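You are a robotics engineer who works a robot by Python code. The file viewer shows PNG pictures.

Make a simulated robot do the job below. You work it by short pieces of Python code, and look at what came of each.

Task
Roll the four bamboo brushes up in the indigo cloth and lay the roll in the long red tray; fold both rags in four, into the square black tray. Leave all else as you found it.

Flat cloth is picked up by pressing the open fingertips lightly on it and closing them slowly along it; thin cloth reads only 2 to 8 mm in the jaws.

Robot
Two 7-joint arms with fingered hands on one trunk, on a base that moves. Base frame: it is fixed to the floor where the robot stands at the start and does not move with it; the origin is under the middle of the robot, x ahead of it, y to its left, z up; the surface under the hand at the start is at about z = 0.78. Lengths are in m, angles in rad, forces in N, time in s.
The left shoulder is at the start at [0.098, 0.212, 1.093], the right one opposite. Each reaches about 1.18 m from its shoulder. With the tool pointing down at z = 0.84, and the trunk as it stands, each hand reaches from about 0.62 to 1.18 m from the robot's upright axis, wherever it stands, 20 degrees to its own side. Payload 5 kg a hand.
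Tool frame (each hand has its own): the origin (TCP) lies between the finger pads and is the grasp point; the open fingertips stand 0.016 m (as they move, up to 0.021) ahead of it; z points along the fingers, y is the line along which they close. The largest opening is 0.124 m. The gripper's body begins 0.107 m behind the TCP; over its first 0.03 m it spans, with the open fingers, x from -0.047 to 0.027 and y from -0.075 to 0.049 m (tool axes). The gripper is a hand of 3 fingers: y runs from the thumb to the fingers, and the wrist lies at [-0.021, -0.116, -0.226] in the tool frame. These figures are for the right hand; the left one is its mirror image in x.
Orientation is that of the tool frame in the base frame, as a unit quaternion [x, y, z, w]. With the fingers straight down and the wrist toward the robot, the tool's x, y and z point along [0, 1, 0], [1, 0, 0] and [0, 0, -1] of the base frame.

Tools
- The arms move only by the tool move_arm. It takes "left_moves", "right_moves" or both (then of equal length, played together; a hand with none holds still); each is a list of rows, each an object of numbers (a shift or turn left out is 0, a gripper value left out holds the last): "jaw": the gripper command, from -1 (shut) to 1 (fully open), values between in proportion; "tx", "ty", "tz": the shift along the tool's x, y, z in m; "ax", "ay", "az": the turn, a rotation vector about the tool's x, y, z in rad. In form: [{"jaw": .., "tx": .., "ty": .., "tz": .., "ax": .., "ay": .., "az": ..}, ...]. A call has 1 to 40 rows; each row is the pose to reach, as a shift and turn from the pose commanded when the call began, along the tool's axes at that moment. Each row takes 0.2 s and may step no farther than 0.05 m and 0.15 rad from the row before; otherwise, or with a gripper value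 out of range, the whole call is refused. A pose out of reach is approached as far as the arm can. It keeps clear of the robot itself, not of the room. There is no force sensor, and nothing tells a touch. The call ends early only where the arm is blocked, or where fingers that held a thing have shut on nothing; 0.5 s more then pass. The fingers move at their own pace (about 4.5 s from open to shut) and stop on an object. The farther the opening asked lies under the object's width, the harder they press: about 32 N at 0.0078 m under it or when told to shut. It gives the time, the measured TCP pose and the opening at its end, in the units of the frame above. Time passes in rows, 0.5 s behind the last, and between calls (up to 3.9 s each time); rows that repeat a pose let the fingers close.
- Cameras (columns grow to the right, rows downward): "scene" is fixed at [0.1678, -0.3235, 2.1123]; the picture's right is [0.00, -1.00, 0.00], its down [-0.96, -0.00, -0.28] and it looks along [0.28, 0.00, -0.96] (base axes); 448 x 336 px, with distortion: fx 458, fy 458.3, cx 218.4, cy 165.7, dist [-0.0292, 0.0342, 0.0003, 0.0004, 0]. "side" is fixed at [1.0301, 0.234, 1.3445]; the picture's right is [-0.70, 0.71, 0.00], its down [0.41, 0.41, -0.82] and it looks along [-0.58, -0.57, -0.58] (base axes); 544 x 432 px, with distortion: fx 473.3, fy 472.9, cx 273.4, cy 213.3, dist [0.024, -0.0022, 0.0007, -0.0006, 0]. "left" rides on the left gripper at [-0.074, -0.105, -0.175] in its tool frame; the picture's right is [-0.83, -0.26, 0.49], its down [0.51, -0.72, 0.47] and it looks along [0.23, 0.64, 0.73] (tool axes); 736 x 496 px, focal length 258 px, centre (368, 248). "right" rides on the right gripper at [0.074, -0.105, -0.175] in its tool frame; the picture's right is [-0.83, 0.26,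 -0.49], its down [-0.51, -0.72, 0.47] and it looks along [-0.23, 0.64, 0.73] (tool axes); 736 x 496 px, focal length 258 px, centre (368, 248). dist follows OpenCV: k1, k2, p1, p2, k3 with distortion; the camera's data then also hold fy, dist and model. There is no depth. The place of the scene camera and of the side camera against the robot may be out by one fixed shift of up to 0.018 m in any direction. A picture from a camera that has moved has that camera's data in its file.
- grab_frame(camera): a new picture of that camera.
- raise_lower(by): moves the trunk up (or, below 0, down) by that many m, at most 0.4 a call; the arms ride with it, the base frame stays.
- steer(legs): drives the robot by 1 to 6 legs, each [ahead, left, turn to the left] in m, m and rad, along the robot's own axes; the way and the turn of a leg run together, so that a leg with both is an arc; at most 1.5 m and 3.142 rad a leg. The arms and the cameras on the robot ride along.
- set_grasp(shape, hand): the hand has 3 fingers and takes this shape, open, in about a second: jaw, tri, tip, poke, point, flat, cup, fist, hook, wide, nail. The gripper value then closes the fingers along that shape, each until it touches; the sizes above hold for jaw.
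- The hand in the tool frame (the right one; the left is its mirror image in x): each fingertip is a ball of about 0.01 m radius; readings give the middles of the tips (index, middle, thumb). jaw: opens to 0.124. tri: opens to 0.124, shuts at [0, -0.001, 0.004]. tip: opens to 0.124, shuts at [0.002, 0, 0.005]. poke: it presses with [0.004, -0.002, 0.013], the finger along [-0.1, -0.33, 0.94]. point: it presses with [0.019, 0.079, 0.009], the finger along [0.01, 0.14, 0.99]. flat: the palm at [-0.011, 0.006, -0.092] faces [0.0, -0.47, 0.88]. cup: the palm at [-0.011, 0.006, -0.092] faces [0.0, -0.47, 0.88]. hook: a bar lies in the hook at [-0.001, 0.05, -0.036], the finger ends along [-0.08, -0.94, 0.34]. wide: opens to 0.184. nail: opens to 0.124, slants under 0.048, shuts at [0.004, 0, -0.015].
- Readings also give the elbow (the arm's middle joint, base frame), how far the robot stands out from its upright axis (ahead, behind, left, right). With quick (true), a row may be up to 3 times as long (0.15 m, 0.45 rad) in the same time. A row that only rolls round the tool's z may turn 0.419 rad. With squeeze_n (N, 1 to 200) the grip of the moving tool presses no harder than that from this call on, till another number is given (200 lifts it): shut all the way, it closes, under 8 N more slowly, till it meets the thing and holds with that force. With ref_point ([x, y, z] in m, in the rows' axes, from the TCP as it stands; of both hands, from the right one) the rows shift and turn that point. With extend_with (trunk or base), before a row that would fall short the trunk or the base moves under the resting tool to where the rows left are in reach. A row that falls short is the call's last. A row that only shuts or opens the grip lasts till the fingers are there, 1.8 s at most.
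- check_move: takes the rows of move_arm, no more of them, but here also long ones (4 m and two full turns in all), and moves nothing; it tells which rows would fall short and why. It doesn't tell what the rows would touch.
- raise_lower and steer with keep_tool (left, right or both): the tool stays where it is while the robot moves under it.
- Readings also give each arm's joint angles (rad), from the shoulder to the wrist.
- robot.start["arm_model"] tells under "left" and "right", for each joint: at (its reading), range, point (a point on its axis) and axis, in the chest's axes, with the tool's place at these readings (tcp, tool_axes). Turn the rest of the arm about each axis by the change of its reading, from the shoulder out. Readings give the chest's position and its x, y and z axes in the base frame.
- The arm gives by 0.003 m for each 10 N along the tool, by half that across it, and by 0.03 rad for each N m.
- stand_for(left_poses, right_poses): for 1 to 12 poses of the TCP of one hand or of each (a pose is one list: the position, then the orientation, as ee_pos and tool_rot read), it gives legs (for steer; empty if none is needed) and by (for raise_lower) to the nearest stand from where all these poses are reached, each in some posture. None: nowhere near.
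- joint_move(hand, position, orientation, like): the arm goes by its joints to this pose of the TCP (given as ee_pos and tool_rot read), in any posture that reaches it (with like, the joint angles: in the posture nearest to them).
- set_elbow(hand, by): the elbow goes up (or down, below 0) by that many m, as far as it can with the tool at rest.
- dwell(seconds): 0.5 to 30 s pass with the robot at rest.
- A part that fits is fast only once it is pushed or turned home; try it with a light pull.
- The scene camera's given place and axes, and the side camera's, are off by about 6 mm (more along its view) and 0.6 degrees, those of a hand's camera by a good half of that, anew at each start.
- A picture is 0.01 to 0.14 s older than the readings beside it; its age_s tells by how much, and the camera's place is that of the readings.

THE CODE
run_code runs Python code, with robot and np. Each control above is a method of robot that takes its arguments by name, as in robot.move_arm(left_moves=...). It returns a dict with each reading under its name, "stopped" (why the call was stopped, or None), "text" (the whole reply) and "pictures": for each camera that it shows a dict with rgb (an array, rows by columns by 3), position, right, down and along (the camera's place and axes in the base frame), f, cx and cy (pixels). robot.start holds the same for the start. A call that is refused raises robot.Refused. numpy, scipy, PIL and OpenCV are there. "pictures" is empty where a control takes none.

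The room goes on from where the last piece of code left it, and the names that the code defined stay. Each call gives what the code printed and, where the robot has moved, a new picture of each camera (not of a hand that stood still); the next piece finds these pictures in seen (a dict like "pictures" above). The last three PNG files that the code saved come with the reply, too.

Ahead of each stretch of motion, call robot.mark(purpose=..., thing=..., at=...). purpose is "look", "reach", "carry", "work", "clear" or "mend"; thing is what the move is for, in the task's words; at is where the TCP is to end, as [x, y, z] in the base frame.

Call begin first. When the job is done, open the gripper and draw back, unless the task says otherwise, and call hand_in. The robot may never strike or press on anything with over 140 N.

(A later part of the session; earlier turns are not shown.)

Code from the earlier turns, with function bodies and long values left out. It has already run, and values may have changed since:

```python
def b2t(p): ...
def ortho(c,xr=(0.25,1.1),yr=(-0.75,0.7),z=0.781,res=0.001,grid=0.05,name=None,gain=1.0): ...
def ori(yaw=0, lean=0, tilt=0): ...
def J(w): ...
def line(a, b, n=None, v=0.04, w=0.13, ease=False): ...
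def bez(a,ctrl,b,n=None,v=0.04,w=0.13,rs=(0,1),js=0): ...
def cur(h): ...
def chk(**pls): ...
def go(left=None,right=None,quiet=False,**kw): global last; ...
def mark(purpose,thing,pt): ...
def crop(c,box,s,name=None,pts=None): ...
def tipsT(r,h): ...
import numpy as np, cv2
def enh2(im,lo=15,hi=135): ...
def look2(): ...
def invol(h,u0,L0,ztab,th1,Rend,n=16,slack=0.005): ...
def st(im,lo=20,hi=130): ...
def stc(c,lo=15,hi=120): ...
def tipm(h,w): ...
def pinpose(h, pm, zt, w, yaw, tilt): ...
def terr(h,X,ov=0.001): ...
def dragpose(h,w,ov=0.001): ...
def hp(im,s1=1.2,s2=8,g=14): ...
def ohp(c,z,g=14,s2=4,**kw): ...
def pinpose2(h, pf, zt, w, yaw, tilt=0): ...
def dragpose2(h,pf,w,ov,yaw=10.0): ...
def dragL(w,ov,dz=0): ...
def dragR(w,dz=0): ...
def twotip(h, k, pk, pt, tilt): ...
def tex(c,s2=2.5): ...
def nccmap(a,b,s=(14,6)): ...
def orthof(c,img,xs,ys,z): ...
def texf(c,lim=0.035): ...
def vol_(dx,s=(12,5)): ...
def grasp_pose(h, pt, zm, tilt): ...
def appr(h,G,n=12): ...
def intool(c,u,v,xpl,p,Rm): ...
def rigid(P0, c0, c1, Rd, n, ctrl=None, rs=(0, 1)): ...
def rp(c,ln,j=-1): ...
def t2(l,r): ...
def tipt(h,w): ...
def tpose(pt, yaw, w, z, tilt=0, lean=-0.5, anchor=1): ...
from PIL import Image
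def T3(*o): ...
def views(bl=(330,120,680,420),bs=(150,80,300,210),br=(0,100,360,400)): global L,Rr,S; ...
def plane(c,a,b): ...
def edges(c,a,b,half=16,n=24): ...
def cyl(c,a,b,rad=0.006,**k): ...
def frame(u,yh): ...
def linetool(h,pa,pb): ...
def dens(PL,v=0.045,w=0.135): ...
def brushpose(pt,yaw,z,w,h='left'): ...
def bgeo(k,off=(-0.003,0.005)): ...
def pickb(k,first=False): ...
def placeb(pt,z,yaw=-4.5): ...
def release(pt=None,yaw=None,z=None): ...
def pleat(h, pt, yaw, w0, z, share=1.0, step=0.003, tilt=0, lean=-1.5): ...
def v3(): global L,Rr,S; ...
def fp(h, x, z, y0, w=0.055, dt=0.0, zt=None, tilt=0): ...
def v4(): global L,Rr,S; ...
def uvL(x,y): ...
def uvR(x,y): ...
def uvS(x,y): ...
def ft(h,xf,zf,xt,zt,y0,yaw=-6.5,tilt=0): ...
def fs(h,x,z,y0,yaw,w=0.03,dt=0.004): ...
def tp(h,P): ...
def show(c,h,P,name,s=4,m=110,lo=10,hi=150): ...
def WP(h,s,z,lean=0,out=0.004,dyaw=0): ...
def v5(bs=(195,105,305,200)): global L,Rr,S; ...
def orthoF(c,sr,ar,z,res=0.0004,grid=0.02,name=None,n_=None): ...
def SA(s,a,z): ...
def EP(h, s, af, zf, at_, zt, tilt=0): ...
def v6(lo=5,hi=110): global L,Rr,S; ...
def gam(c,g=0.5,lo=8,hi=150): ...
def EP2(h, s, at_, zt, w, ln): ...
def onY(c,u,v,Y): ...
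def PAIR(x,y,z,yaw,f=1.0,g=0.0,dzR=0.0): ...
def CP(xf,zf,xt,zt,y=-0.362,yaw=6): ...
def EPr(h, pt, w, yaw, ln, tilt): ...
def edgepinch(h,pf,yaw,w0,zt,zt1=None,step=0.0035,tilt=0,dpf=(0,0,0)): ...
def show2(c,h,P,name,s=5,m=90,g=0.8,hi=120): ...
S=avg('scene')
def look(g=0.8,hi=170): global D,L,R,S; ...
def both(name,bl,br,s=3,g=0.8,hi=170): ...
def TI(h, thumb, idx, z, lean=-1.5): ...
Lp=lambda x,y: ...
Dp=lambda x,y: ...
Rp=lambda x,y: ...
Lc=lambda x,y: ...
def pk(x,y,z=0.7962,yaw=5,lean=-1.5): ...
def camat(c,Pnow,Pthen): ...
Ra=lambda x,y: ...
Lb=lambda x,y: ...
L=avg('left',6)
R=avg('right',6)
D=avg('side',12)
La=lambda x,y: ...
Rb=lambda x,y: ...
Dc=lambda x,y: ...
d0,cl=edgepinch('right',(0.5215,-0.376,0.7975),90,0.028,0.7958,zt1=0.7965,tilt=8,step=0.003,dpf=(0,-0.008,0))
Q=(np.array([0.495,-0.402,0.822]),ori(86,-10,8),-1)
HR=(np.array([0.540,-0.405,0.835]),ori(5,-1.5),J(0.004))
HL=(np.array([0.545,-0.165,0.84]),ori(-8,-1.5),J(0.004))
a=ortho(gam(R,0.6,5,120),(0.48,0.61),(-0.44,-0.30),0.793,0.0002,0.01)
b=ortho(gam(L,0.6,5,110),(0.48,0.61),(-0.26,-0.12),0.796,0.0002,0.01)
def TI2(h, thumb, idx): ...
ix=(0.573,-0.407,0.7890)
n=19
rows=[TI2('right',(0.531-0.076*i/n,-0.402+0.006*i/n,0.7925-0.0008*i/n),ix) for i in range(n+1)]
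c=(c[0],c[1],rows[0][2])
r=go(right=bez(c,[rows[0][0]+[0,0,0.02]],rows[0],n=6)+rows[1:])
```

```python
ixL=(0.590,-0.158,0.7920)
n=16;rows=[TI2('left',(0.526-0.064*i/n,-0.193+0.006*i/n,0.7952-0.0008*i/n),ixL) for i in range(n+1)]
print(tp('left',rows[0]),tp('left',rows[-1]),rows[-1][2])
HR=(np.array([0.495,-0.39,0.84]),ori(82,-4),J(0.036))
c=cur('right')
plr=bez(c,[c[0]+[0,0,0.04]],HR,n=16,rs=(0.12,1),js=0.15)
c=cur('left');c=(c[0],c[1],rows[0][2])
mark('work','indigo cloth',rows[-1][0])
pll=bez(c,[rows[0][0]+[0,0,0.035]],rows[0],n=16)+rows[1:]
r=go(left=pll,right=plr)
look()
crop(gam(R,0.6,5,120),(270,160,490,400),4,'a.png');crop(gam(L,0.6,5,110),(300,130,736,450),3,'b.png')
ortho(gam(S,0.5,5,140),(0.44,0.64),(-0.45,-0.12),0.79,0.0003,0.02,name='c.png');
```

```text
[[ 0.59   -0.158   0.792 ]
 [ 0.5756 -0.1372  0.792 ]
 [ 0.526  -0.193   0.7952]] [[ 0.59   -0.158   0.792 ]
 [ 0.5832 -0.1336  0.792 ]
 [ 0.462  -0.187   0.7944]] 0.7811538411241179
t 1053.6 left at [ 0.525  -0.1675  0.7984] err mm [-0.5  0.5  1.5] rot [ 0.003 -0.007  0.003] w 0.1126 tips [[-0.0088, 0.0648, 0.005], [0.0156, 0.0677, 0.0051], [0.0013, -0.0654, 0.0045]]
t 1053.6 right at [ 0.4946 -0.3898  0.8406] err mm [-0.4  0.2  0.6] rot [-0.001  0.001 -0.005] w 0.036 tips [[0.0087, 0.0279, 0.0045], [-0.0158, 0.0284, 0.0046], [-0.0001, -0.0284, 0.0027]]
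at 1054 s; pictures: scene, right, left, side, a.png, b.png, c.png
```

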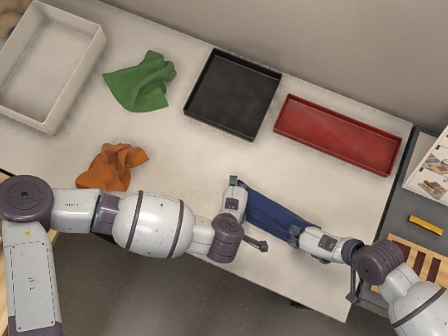

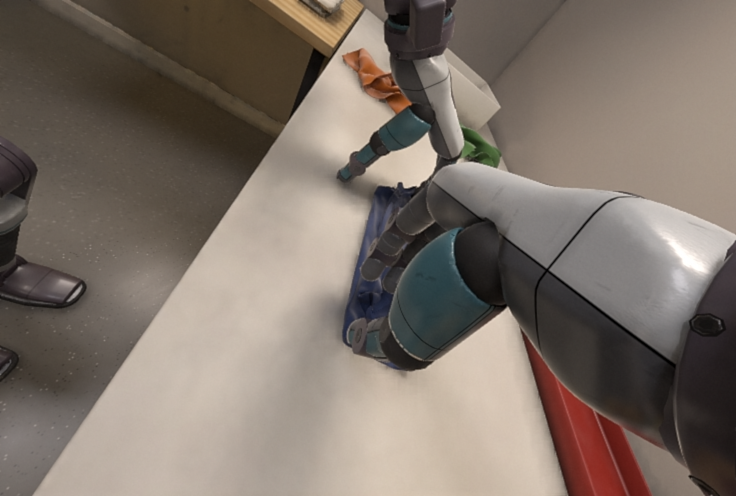

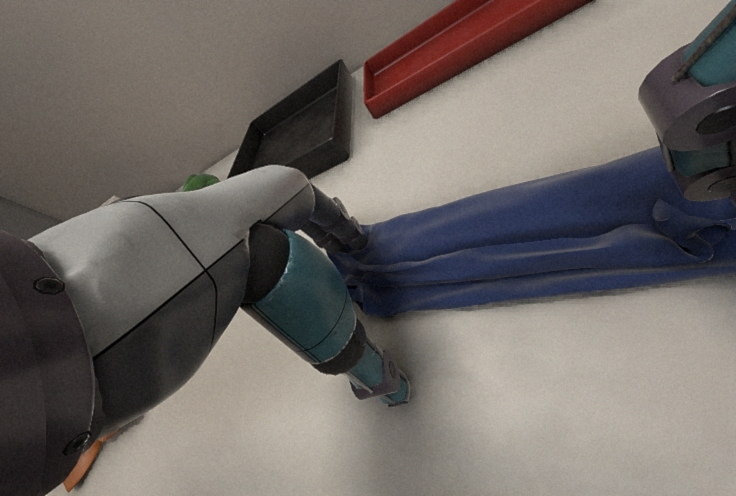

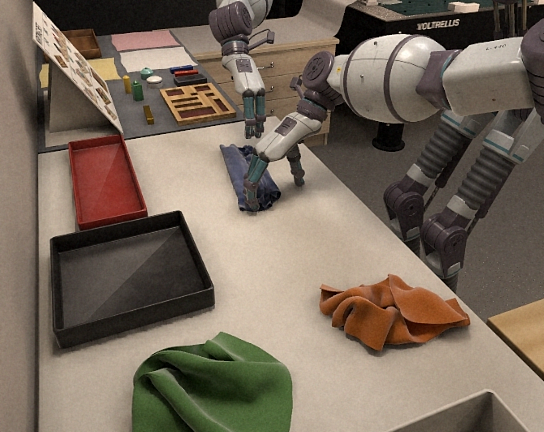

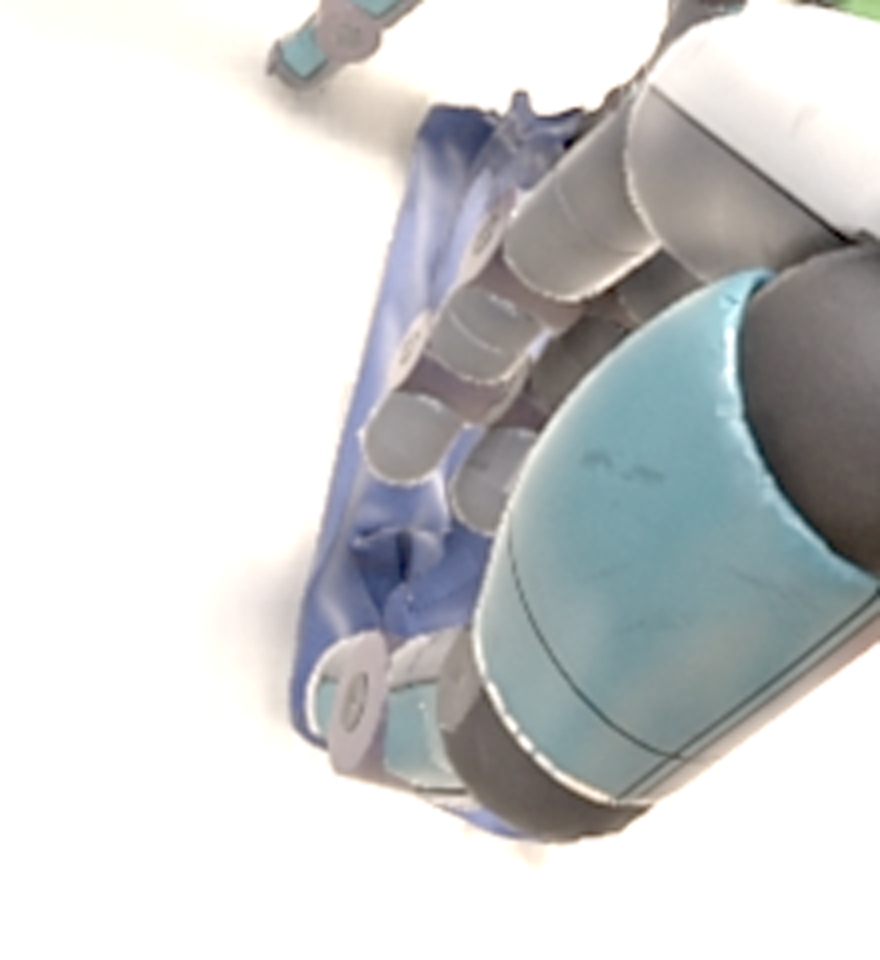

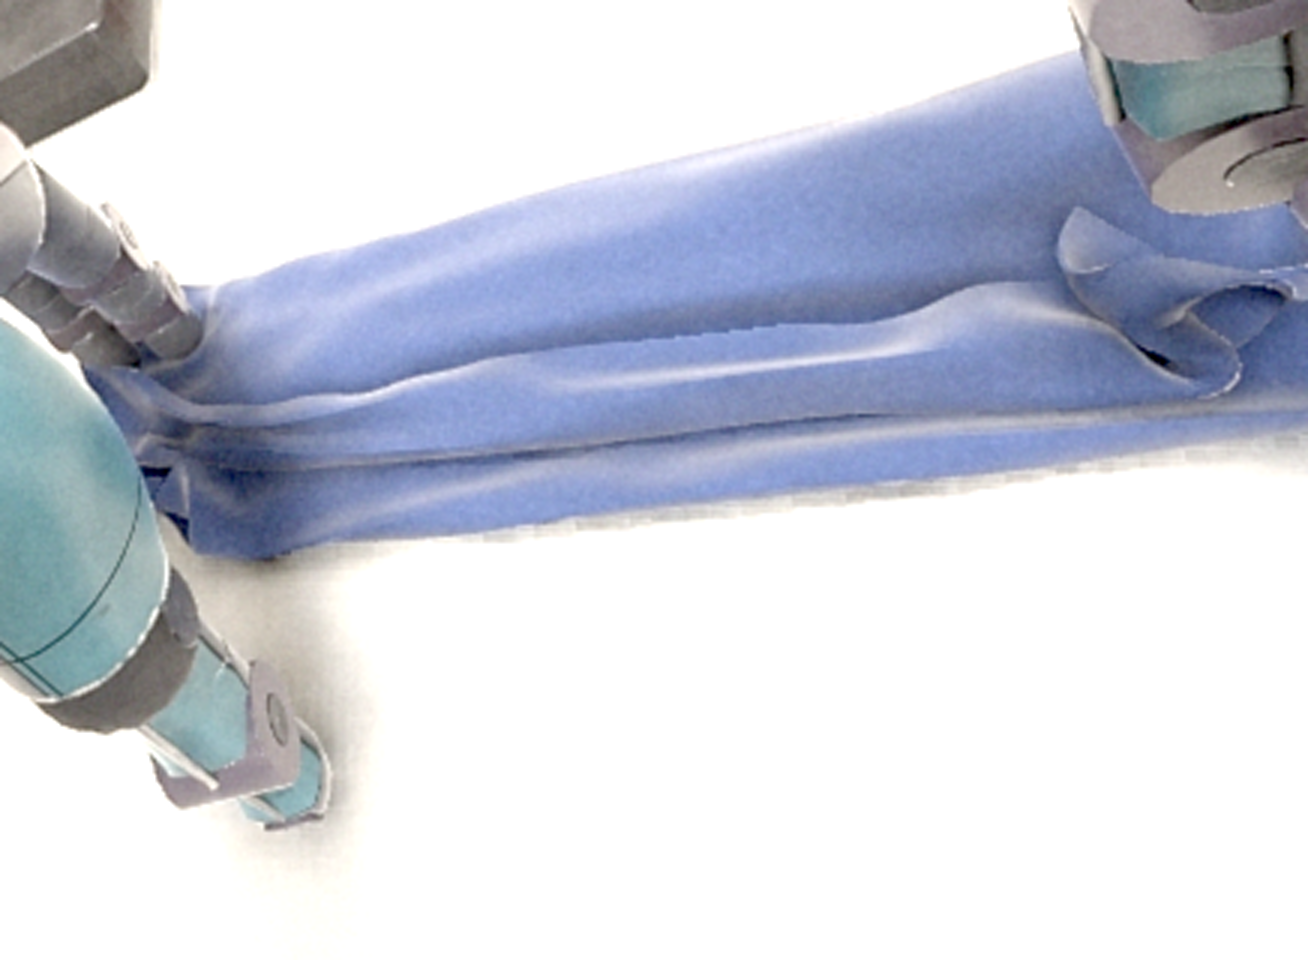

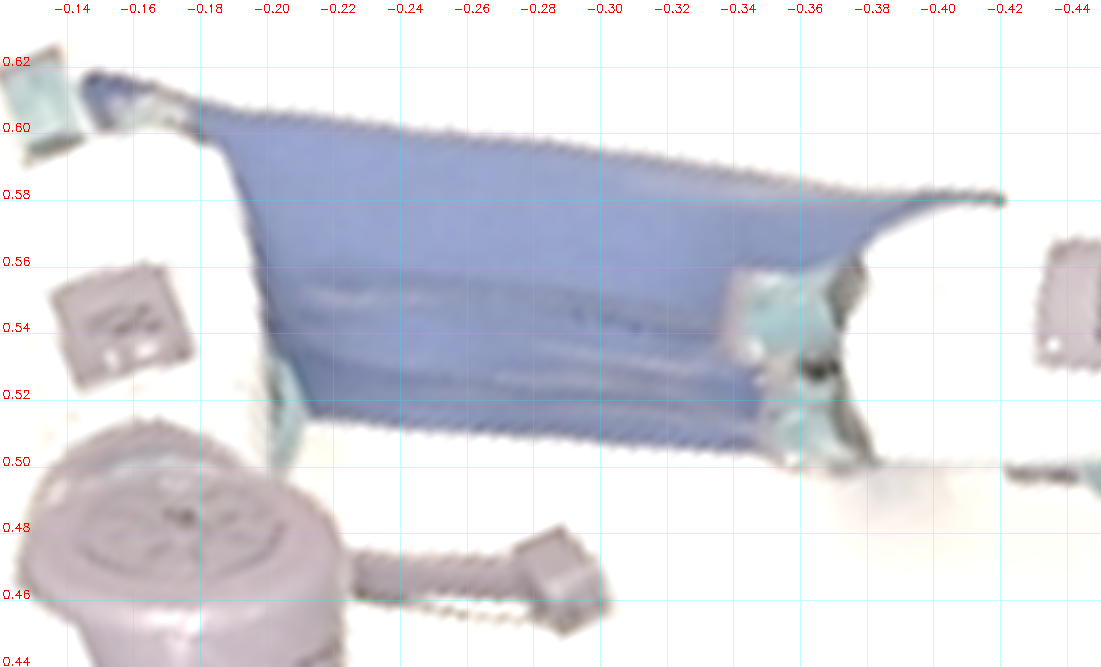

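```python
look()
Image.fromarray(gam(R,0.7,8,150)['rgb']).resize((1472,992),Image.BICUBIC).save('r.png')
Image.fromarray(gam(L,0.7,8,150)['rgb']).resize((1472,992),Image.BICUBIC).save('l.png')
Image.fromarray(gam(D,0.8,8,200)['rgb']).resize((1360,1080),Image.BICUBIC).save('d.png')
print(cur('left'),cur('right'))
```

```text
(array([ 0.5254, -0.168 ,  0.7969]), array([[-0.2873,  0.9578,  0.0014],
       [ 0.9578,  0.2873,  0.0004],
       [ 0.    ,  0.0014, -1.    ]]), 0.7811538411241179) (array([ 0.495, -0.39 ,  0.84 ]), array([[-0.9903,  0.1388,  0.0097],
       [ 0.1392,  0.9879,  0.0691],
       [-0.    ,  0.0698, -0.9976]]), -0.4193548387096775)
at 1054 s; pictures: r.png, l.png, d.png
```

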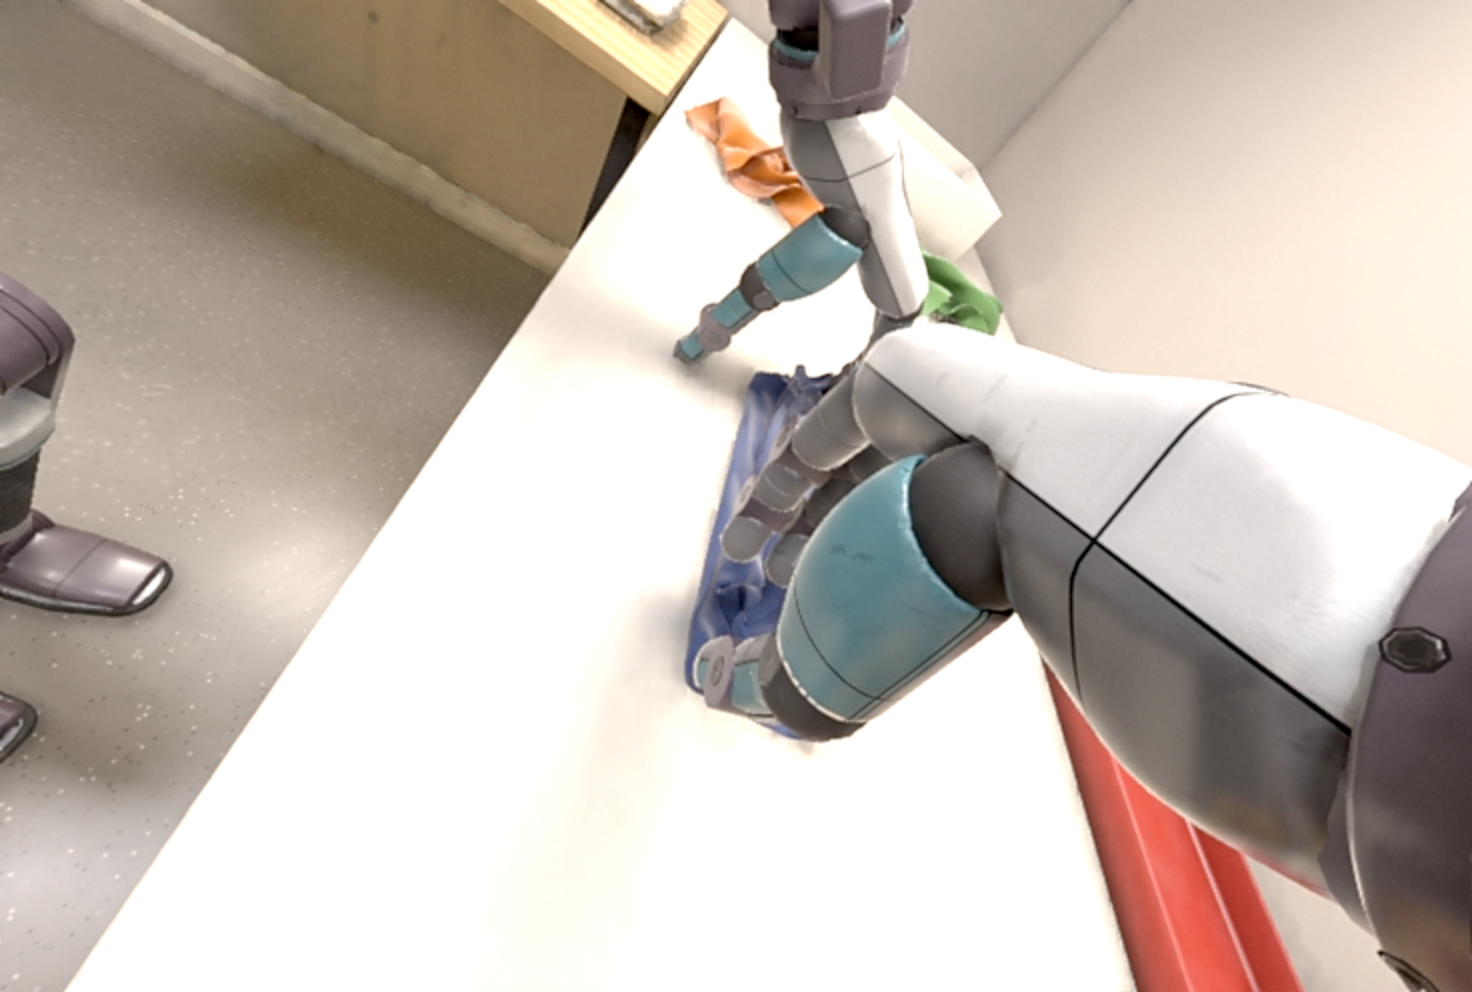

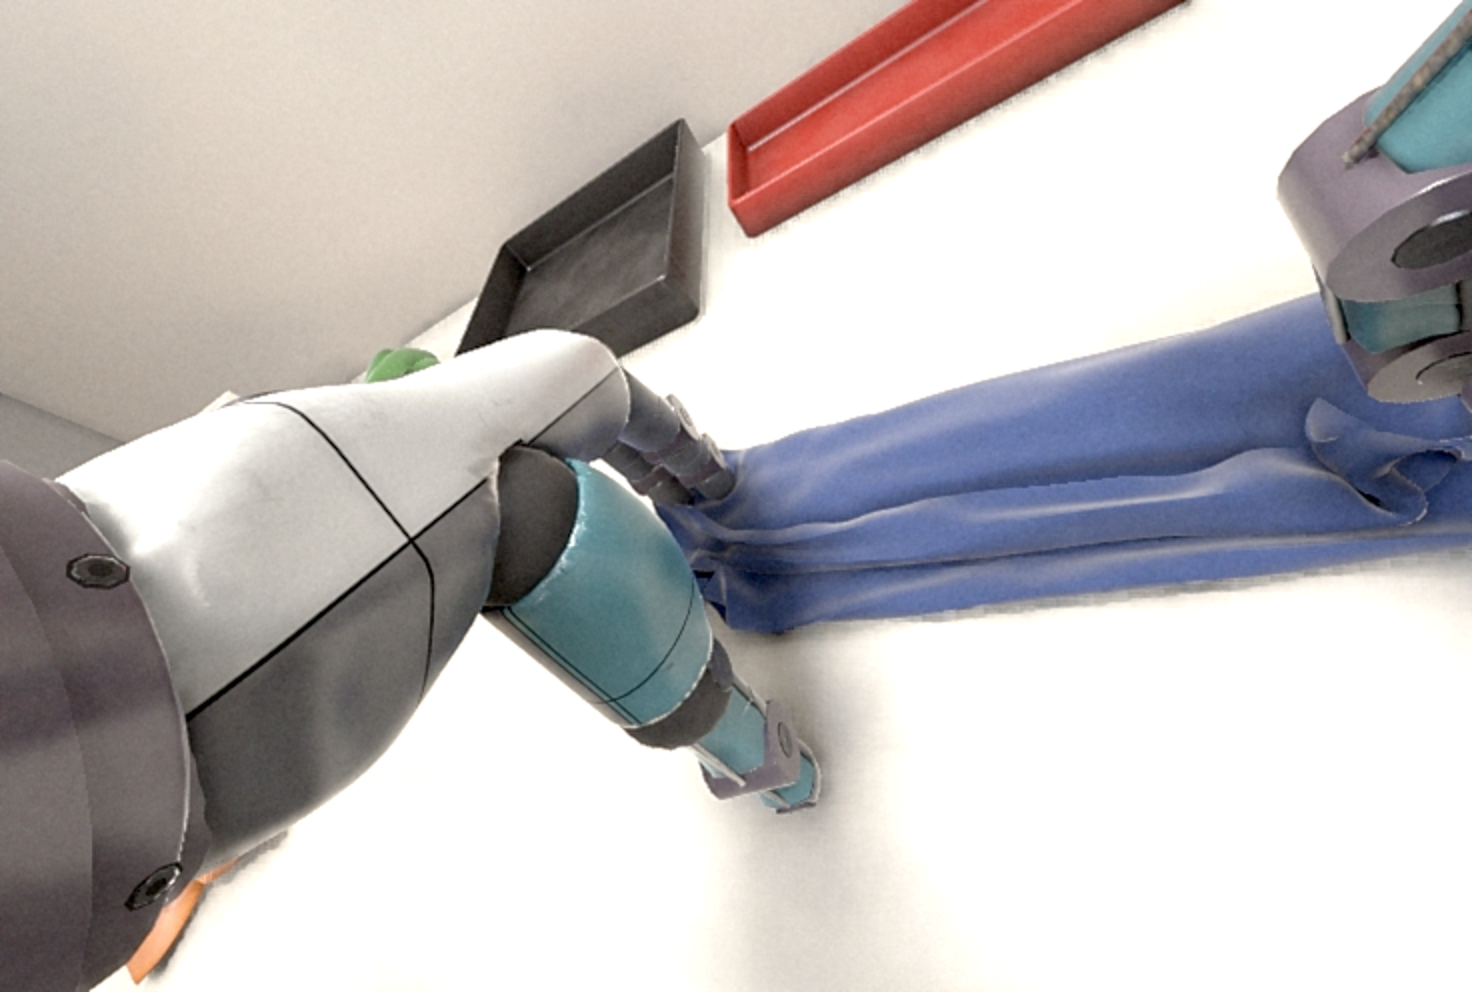

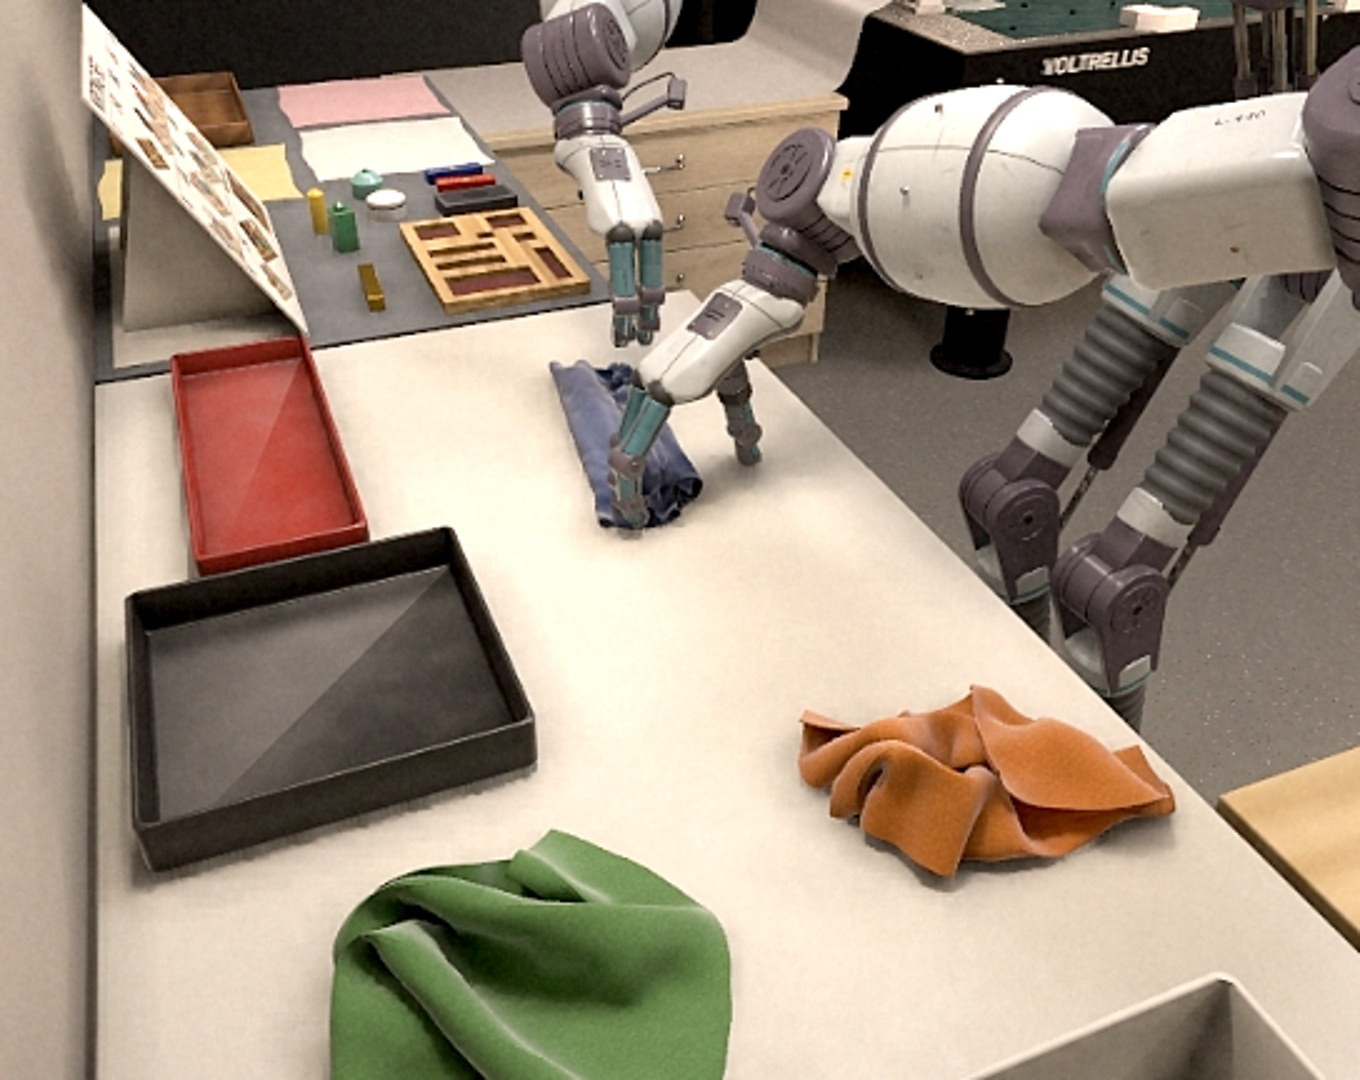

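```python
P0,rows=pleat('right',(0.495,-0.378),85,0.034,0.7932)
print(tp('right',P0))
crop(gam(R,0.7,8,130),(300,240,460,400),6,'r.png',tp('right',P0)-[0,0,0.009])
ortho(gam(S,0.7,8,200),(0.42,0.68),(-0.47,-0.10),0.79,0.0004,0.02,'s.png')
ortho(gam(L,0.8,8,150),(0.44,0.64),(-0.44,-0.13),0.79,0.0003,0.02,'l.png');
```

```text
[[ 0.4884 -0.3507  0.7889]
 [ 0.5136 -0.3524  0.7889]
 [ 0.4926 -0.4058  0.7886]]
at 1054 s; pictures: r.png, s.png, l.png
```

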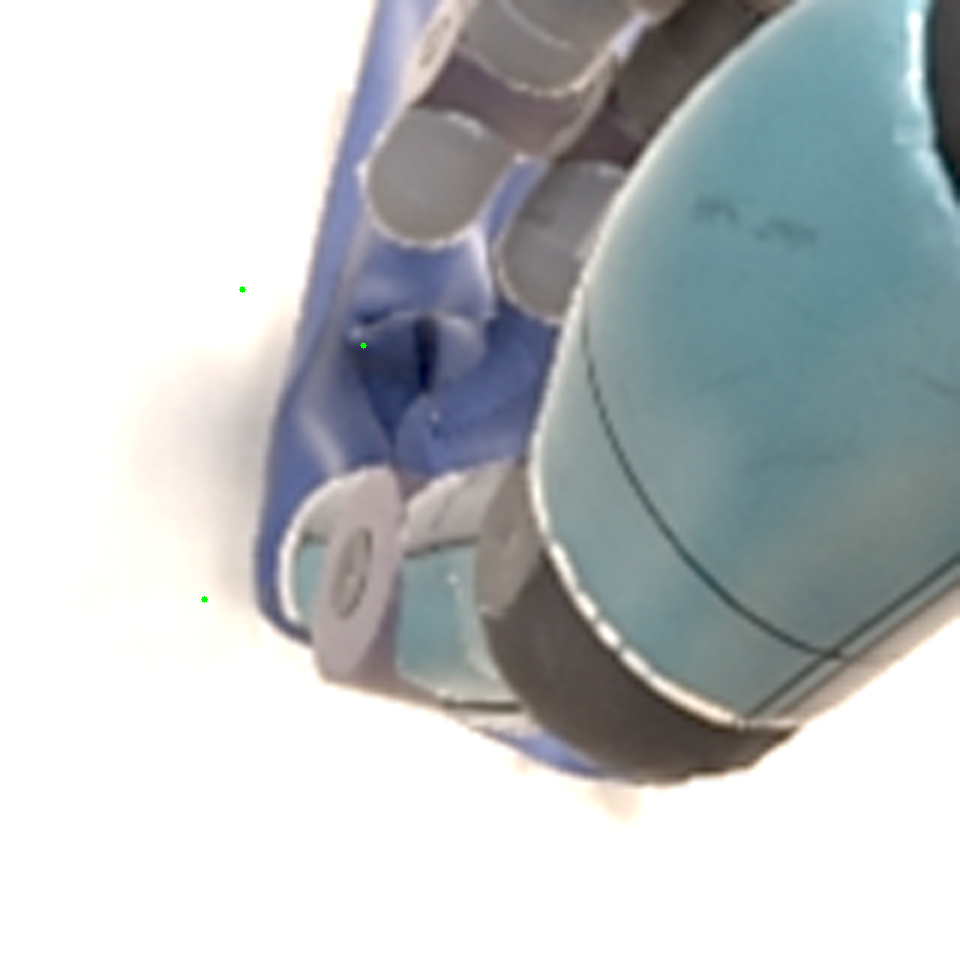

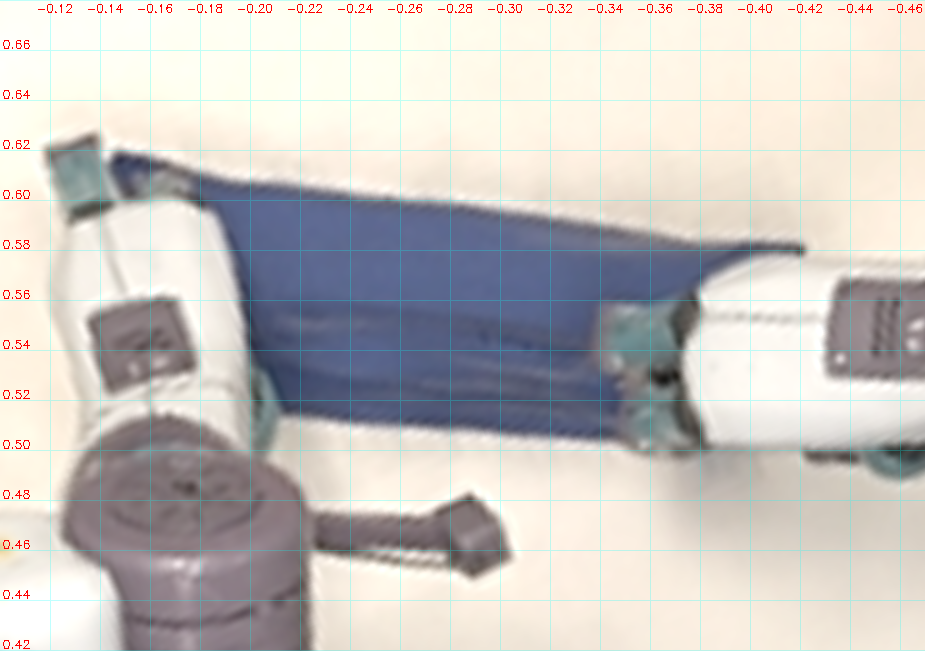

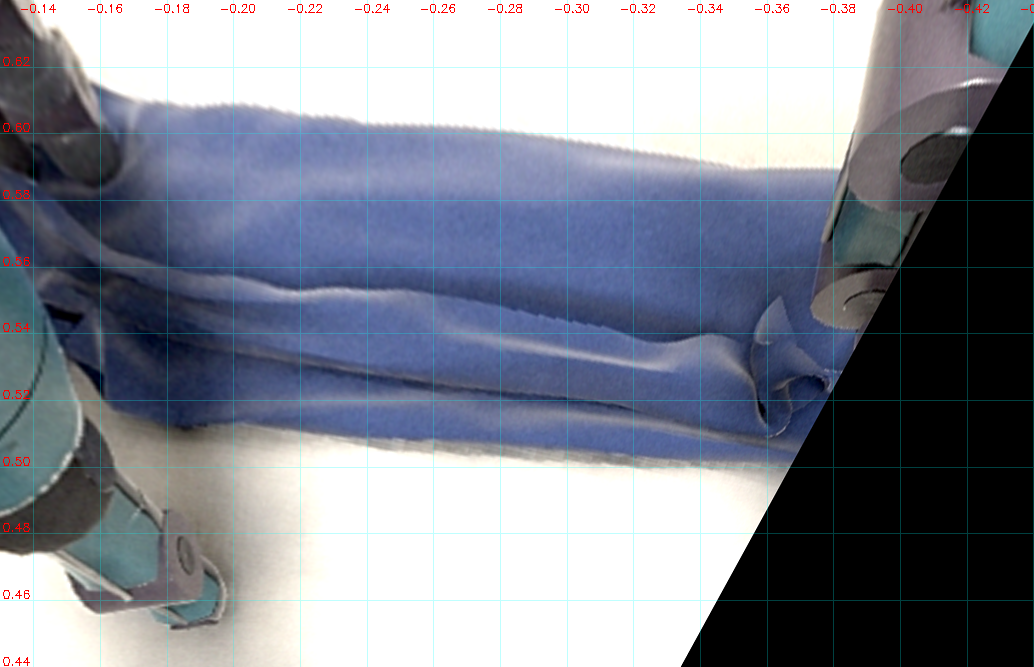

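```python
a=ortho(gam(R,0.7,8,130),(0.46,0.58),(-0.44,-0.30),0.783,0.0002,0.02)
b=ortho(gam(R,0.7,8,130),(0.46,0.58),(-0.44,-0.30),0.793,0.0002,0.02)
Image.fromarray(np.hstack([a,b])).save('r.png')
crop(gam(D,0.7,8,160),(205,125,305,225),9,'d.png')
crop(gam(L,0.8,8,150),(560,150,736,300),6,'l.png');print(b2t(R['position']),b2t(L['position']))
```

```text
[ 0.4058 -0.495   1.0069] [ 0.4443 -0.2692  0.971 ]
at 1054 s; pictures: r.png, d.png, l.png
```

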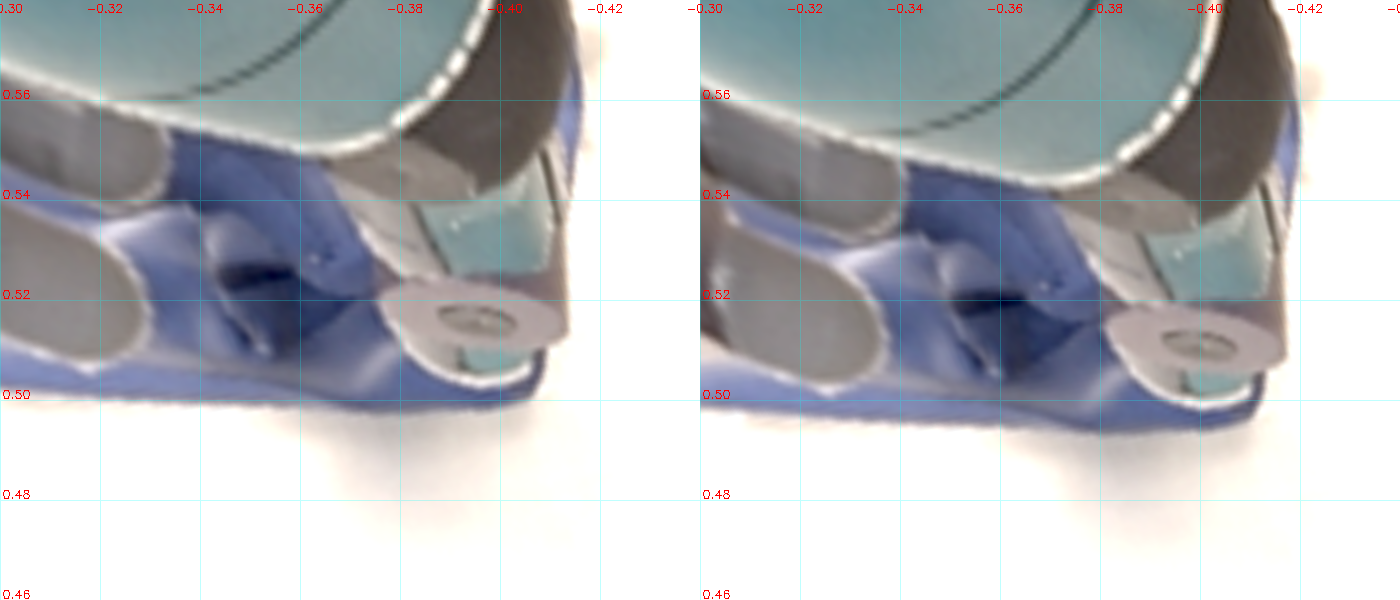

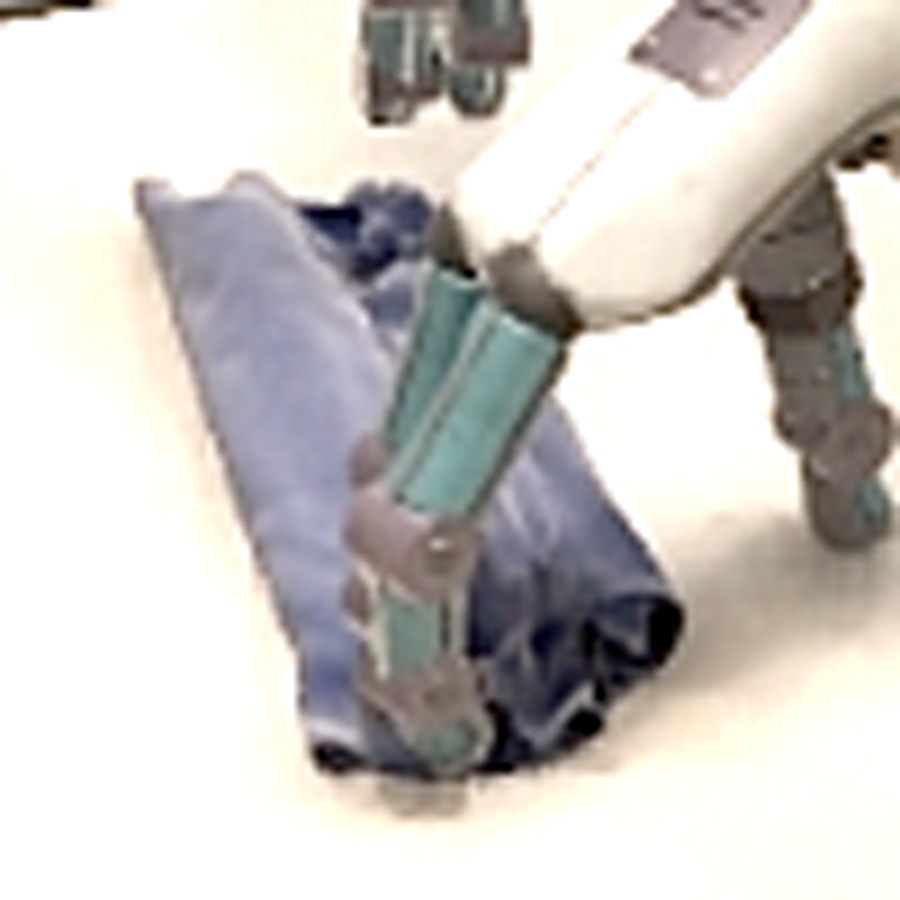

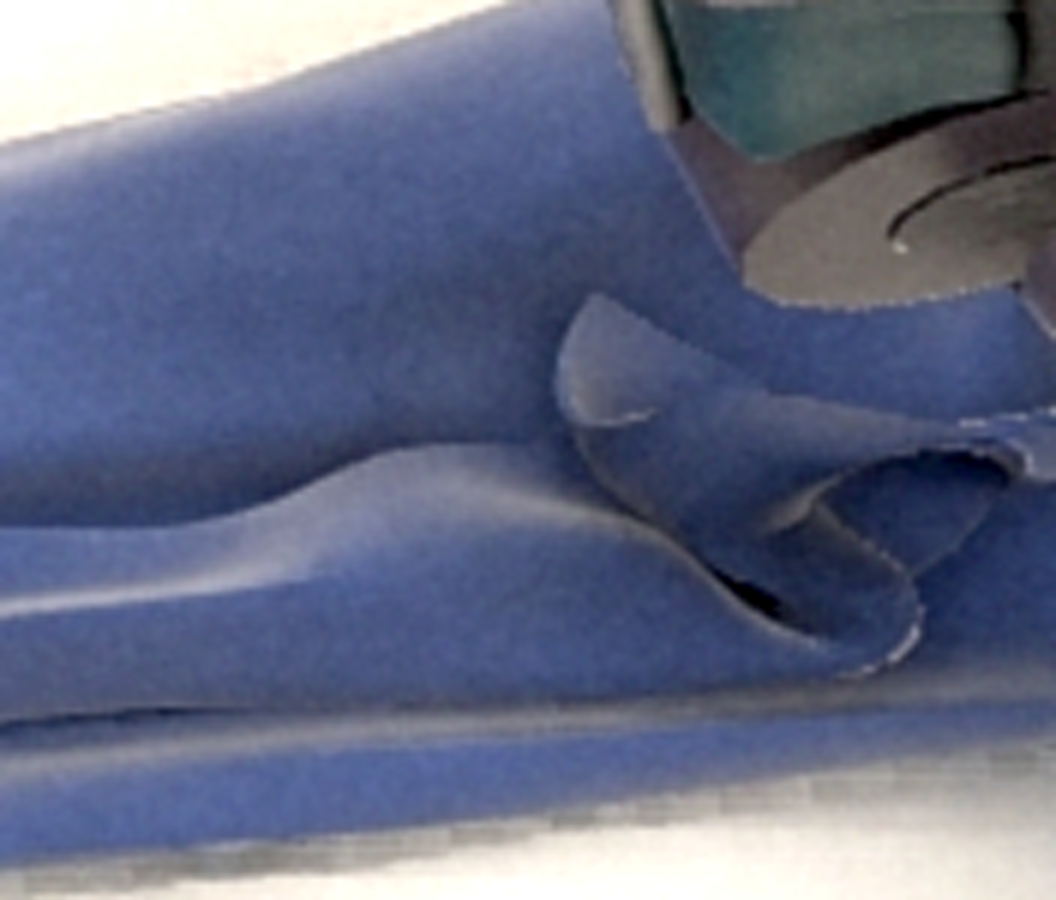

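```python
Ph=(np.array([0.505,-0.402,0.835]),ori(0,-1.5,0),J(0.036))
path=line(cur('right'),Ph,n=17,ease=True)
chk(right=path)
mark('reach','indigo cloth',Ph[0])
go(right=path)
look()
a=ortho(gam(R,0.7,8,130),(0.46,0.60),(-0.45,-0.30),0.783,0.0002,0.02)
b=ortho(gam(R,0.7,8,130),(0.46,0.60),(-0.45,-0.30),0.793,0.0002,0.02)
Image.fromarray(np.hstack([a,b])).save('r.png')
crop(gam(D,0.7,8,160),(205,125,305,225),9,'d.png')
Image.fromarray(gam(R,0.7,8,150)['rgb']).resize((1472,992),Image.BICUBIC).save('r2.png')
```

```text
CHECK every row is in reach
right fingertips at the last pose, as now bent (base frame): [[0.33, -0.574, 0.831], [0.321, -0.597, 0.831], [0.276, -0.56, 0.831]]
t 1057.6 right at [ 0.5055 -0.4024  0.8348] err mm [ 0.5 -0.4 -0.2] rot [ 0.004 -0.    -0.   ] w 0.036 tips [[0.0087, 0.0279, 0.0045], [-0.0148, 0.0282, 0.005], [-0.0001, -0.0284, 0.0027]]
at 1058 s; pictures: scene, right, side, r.png, d.png, r2.png
```

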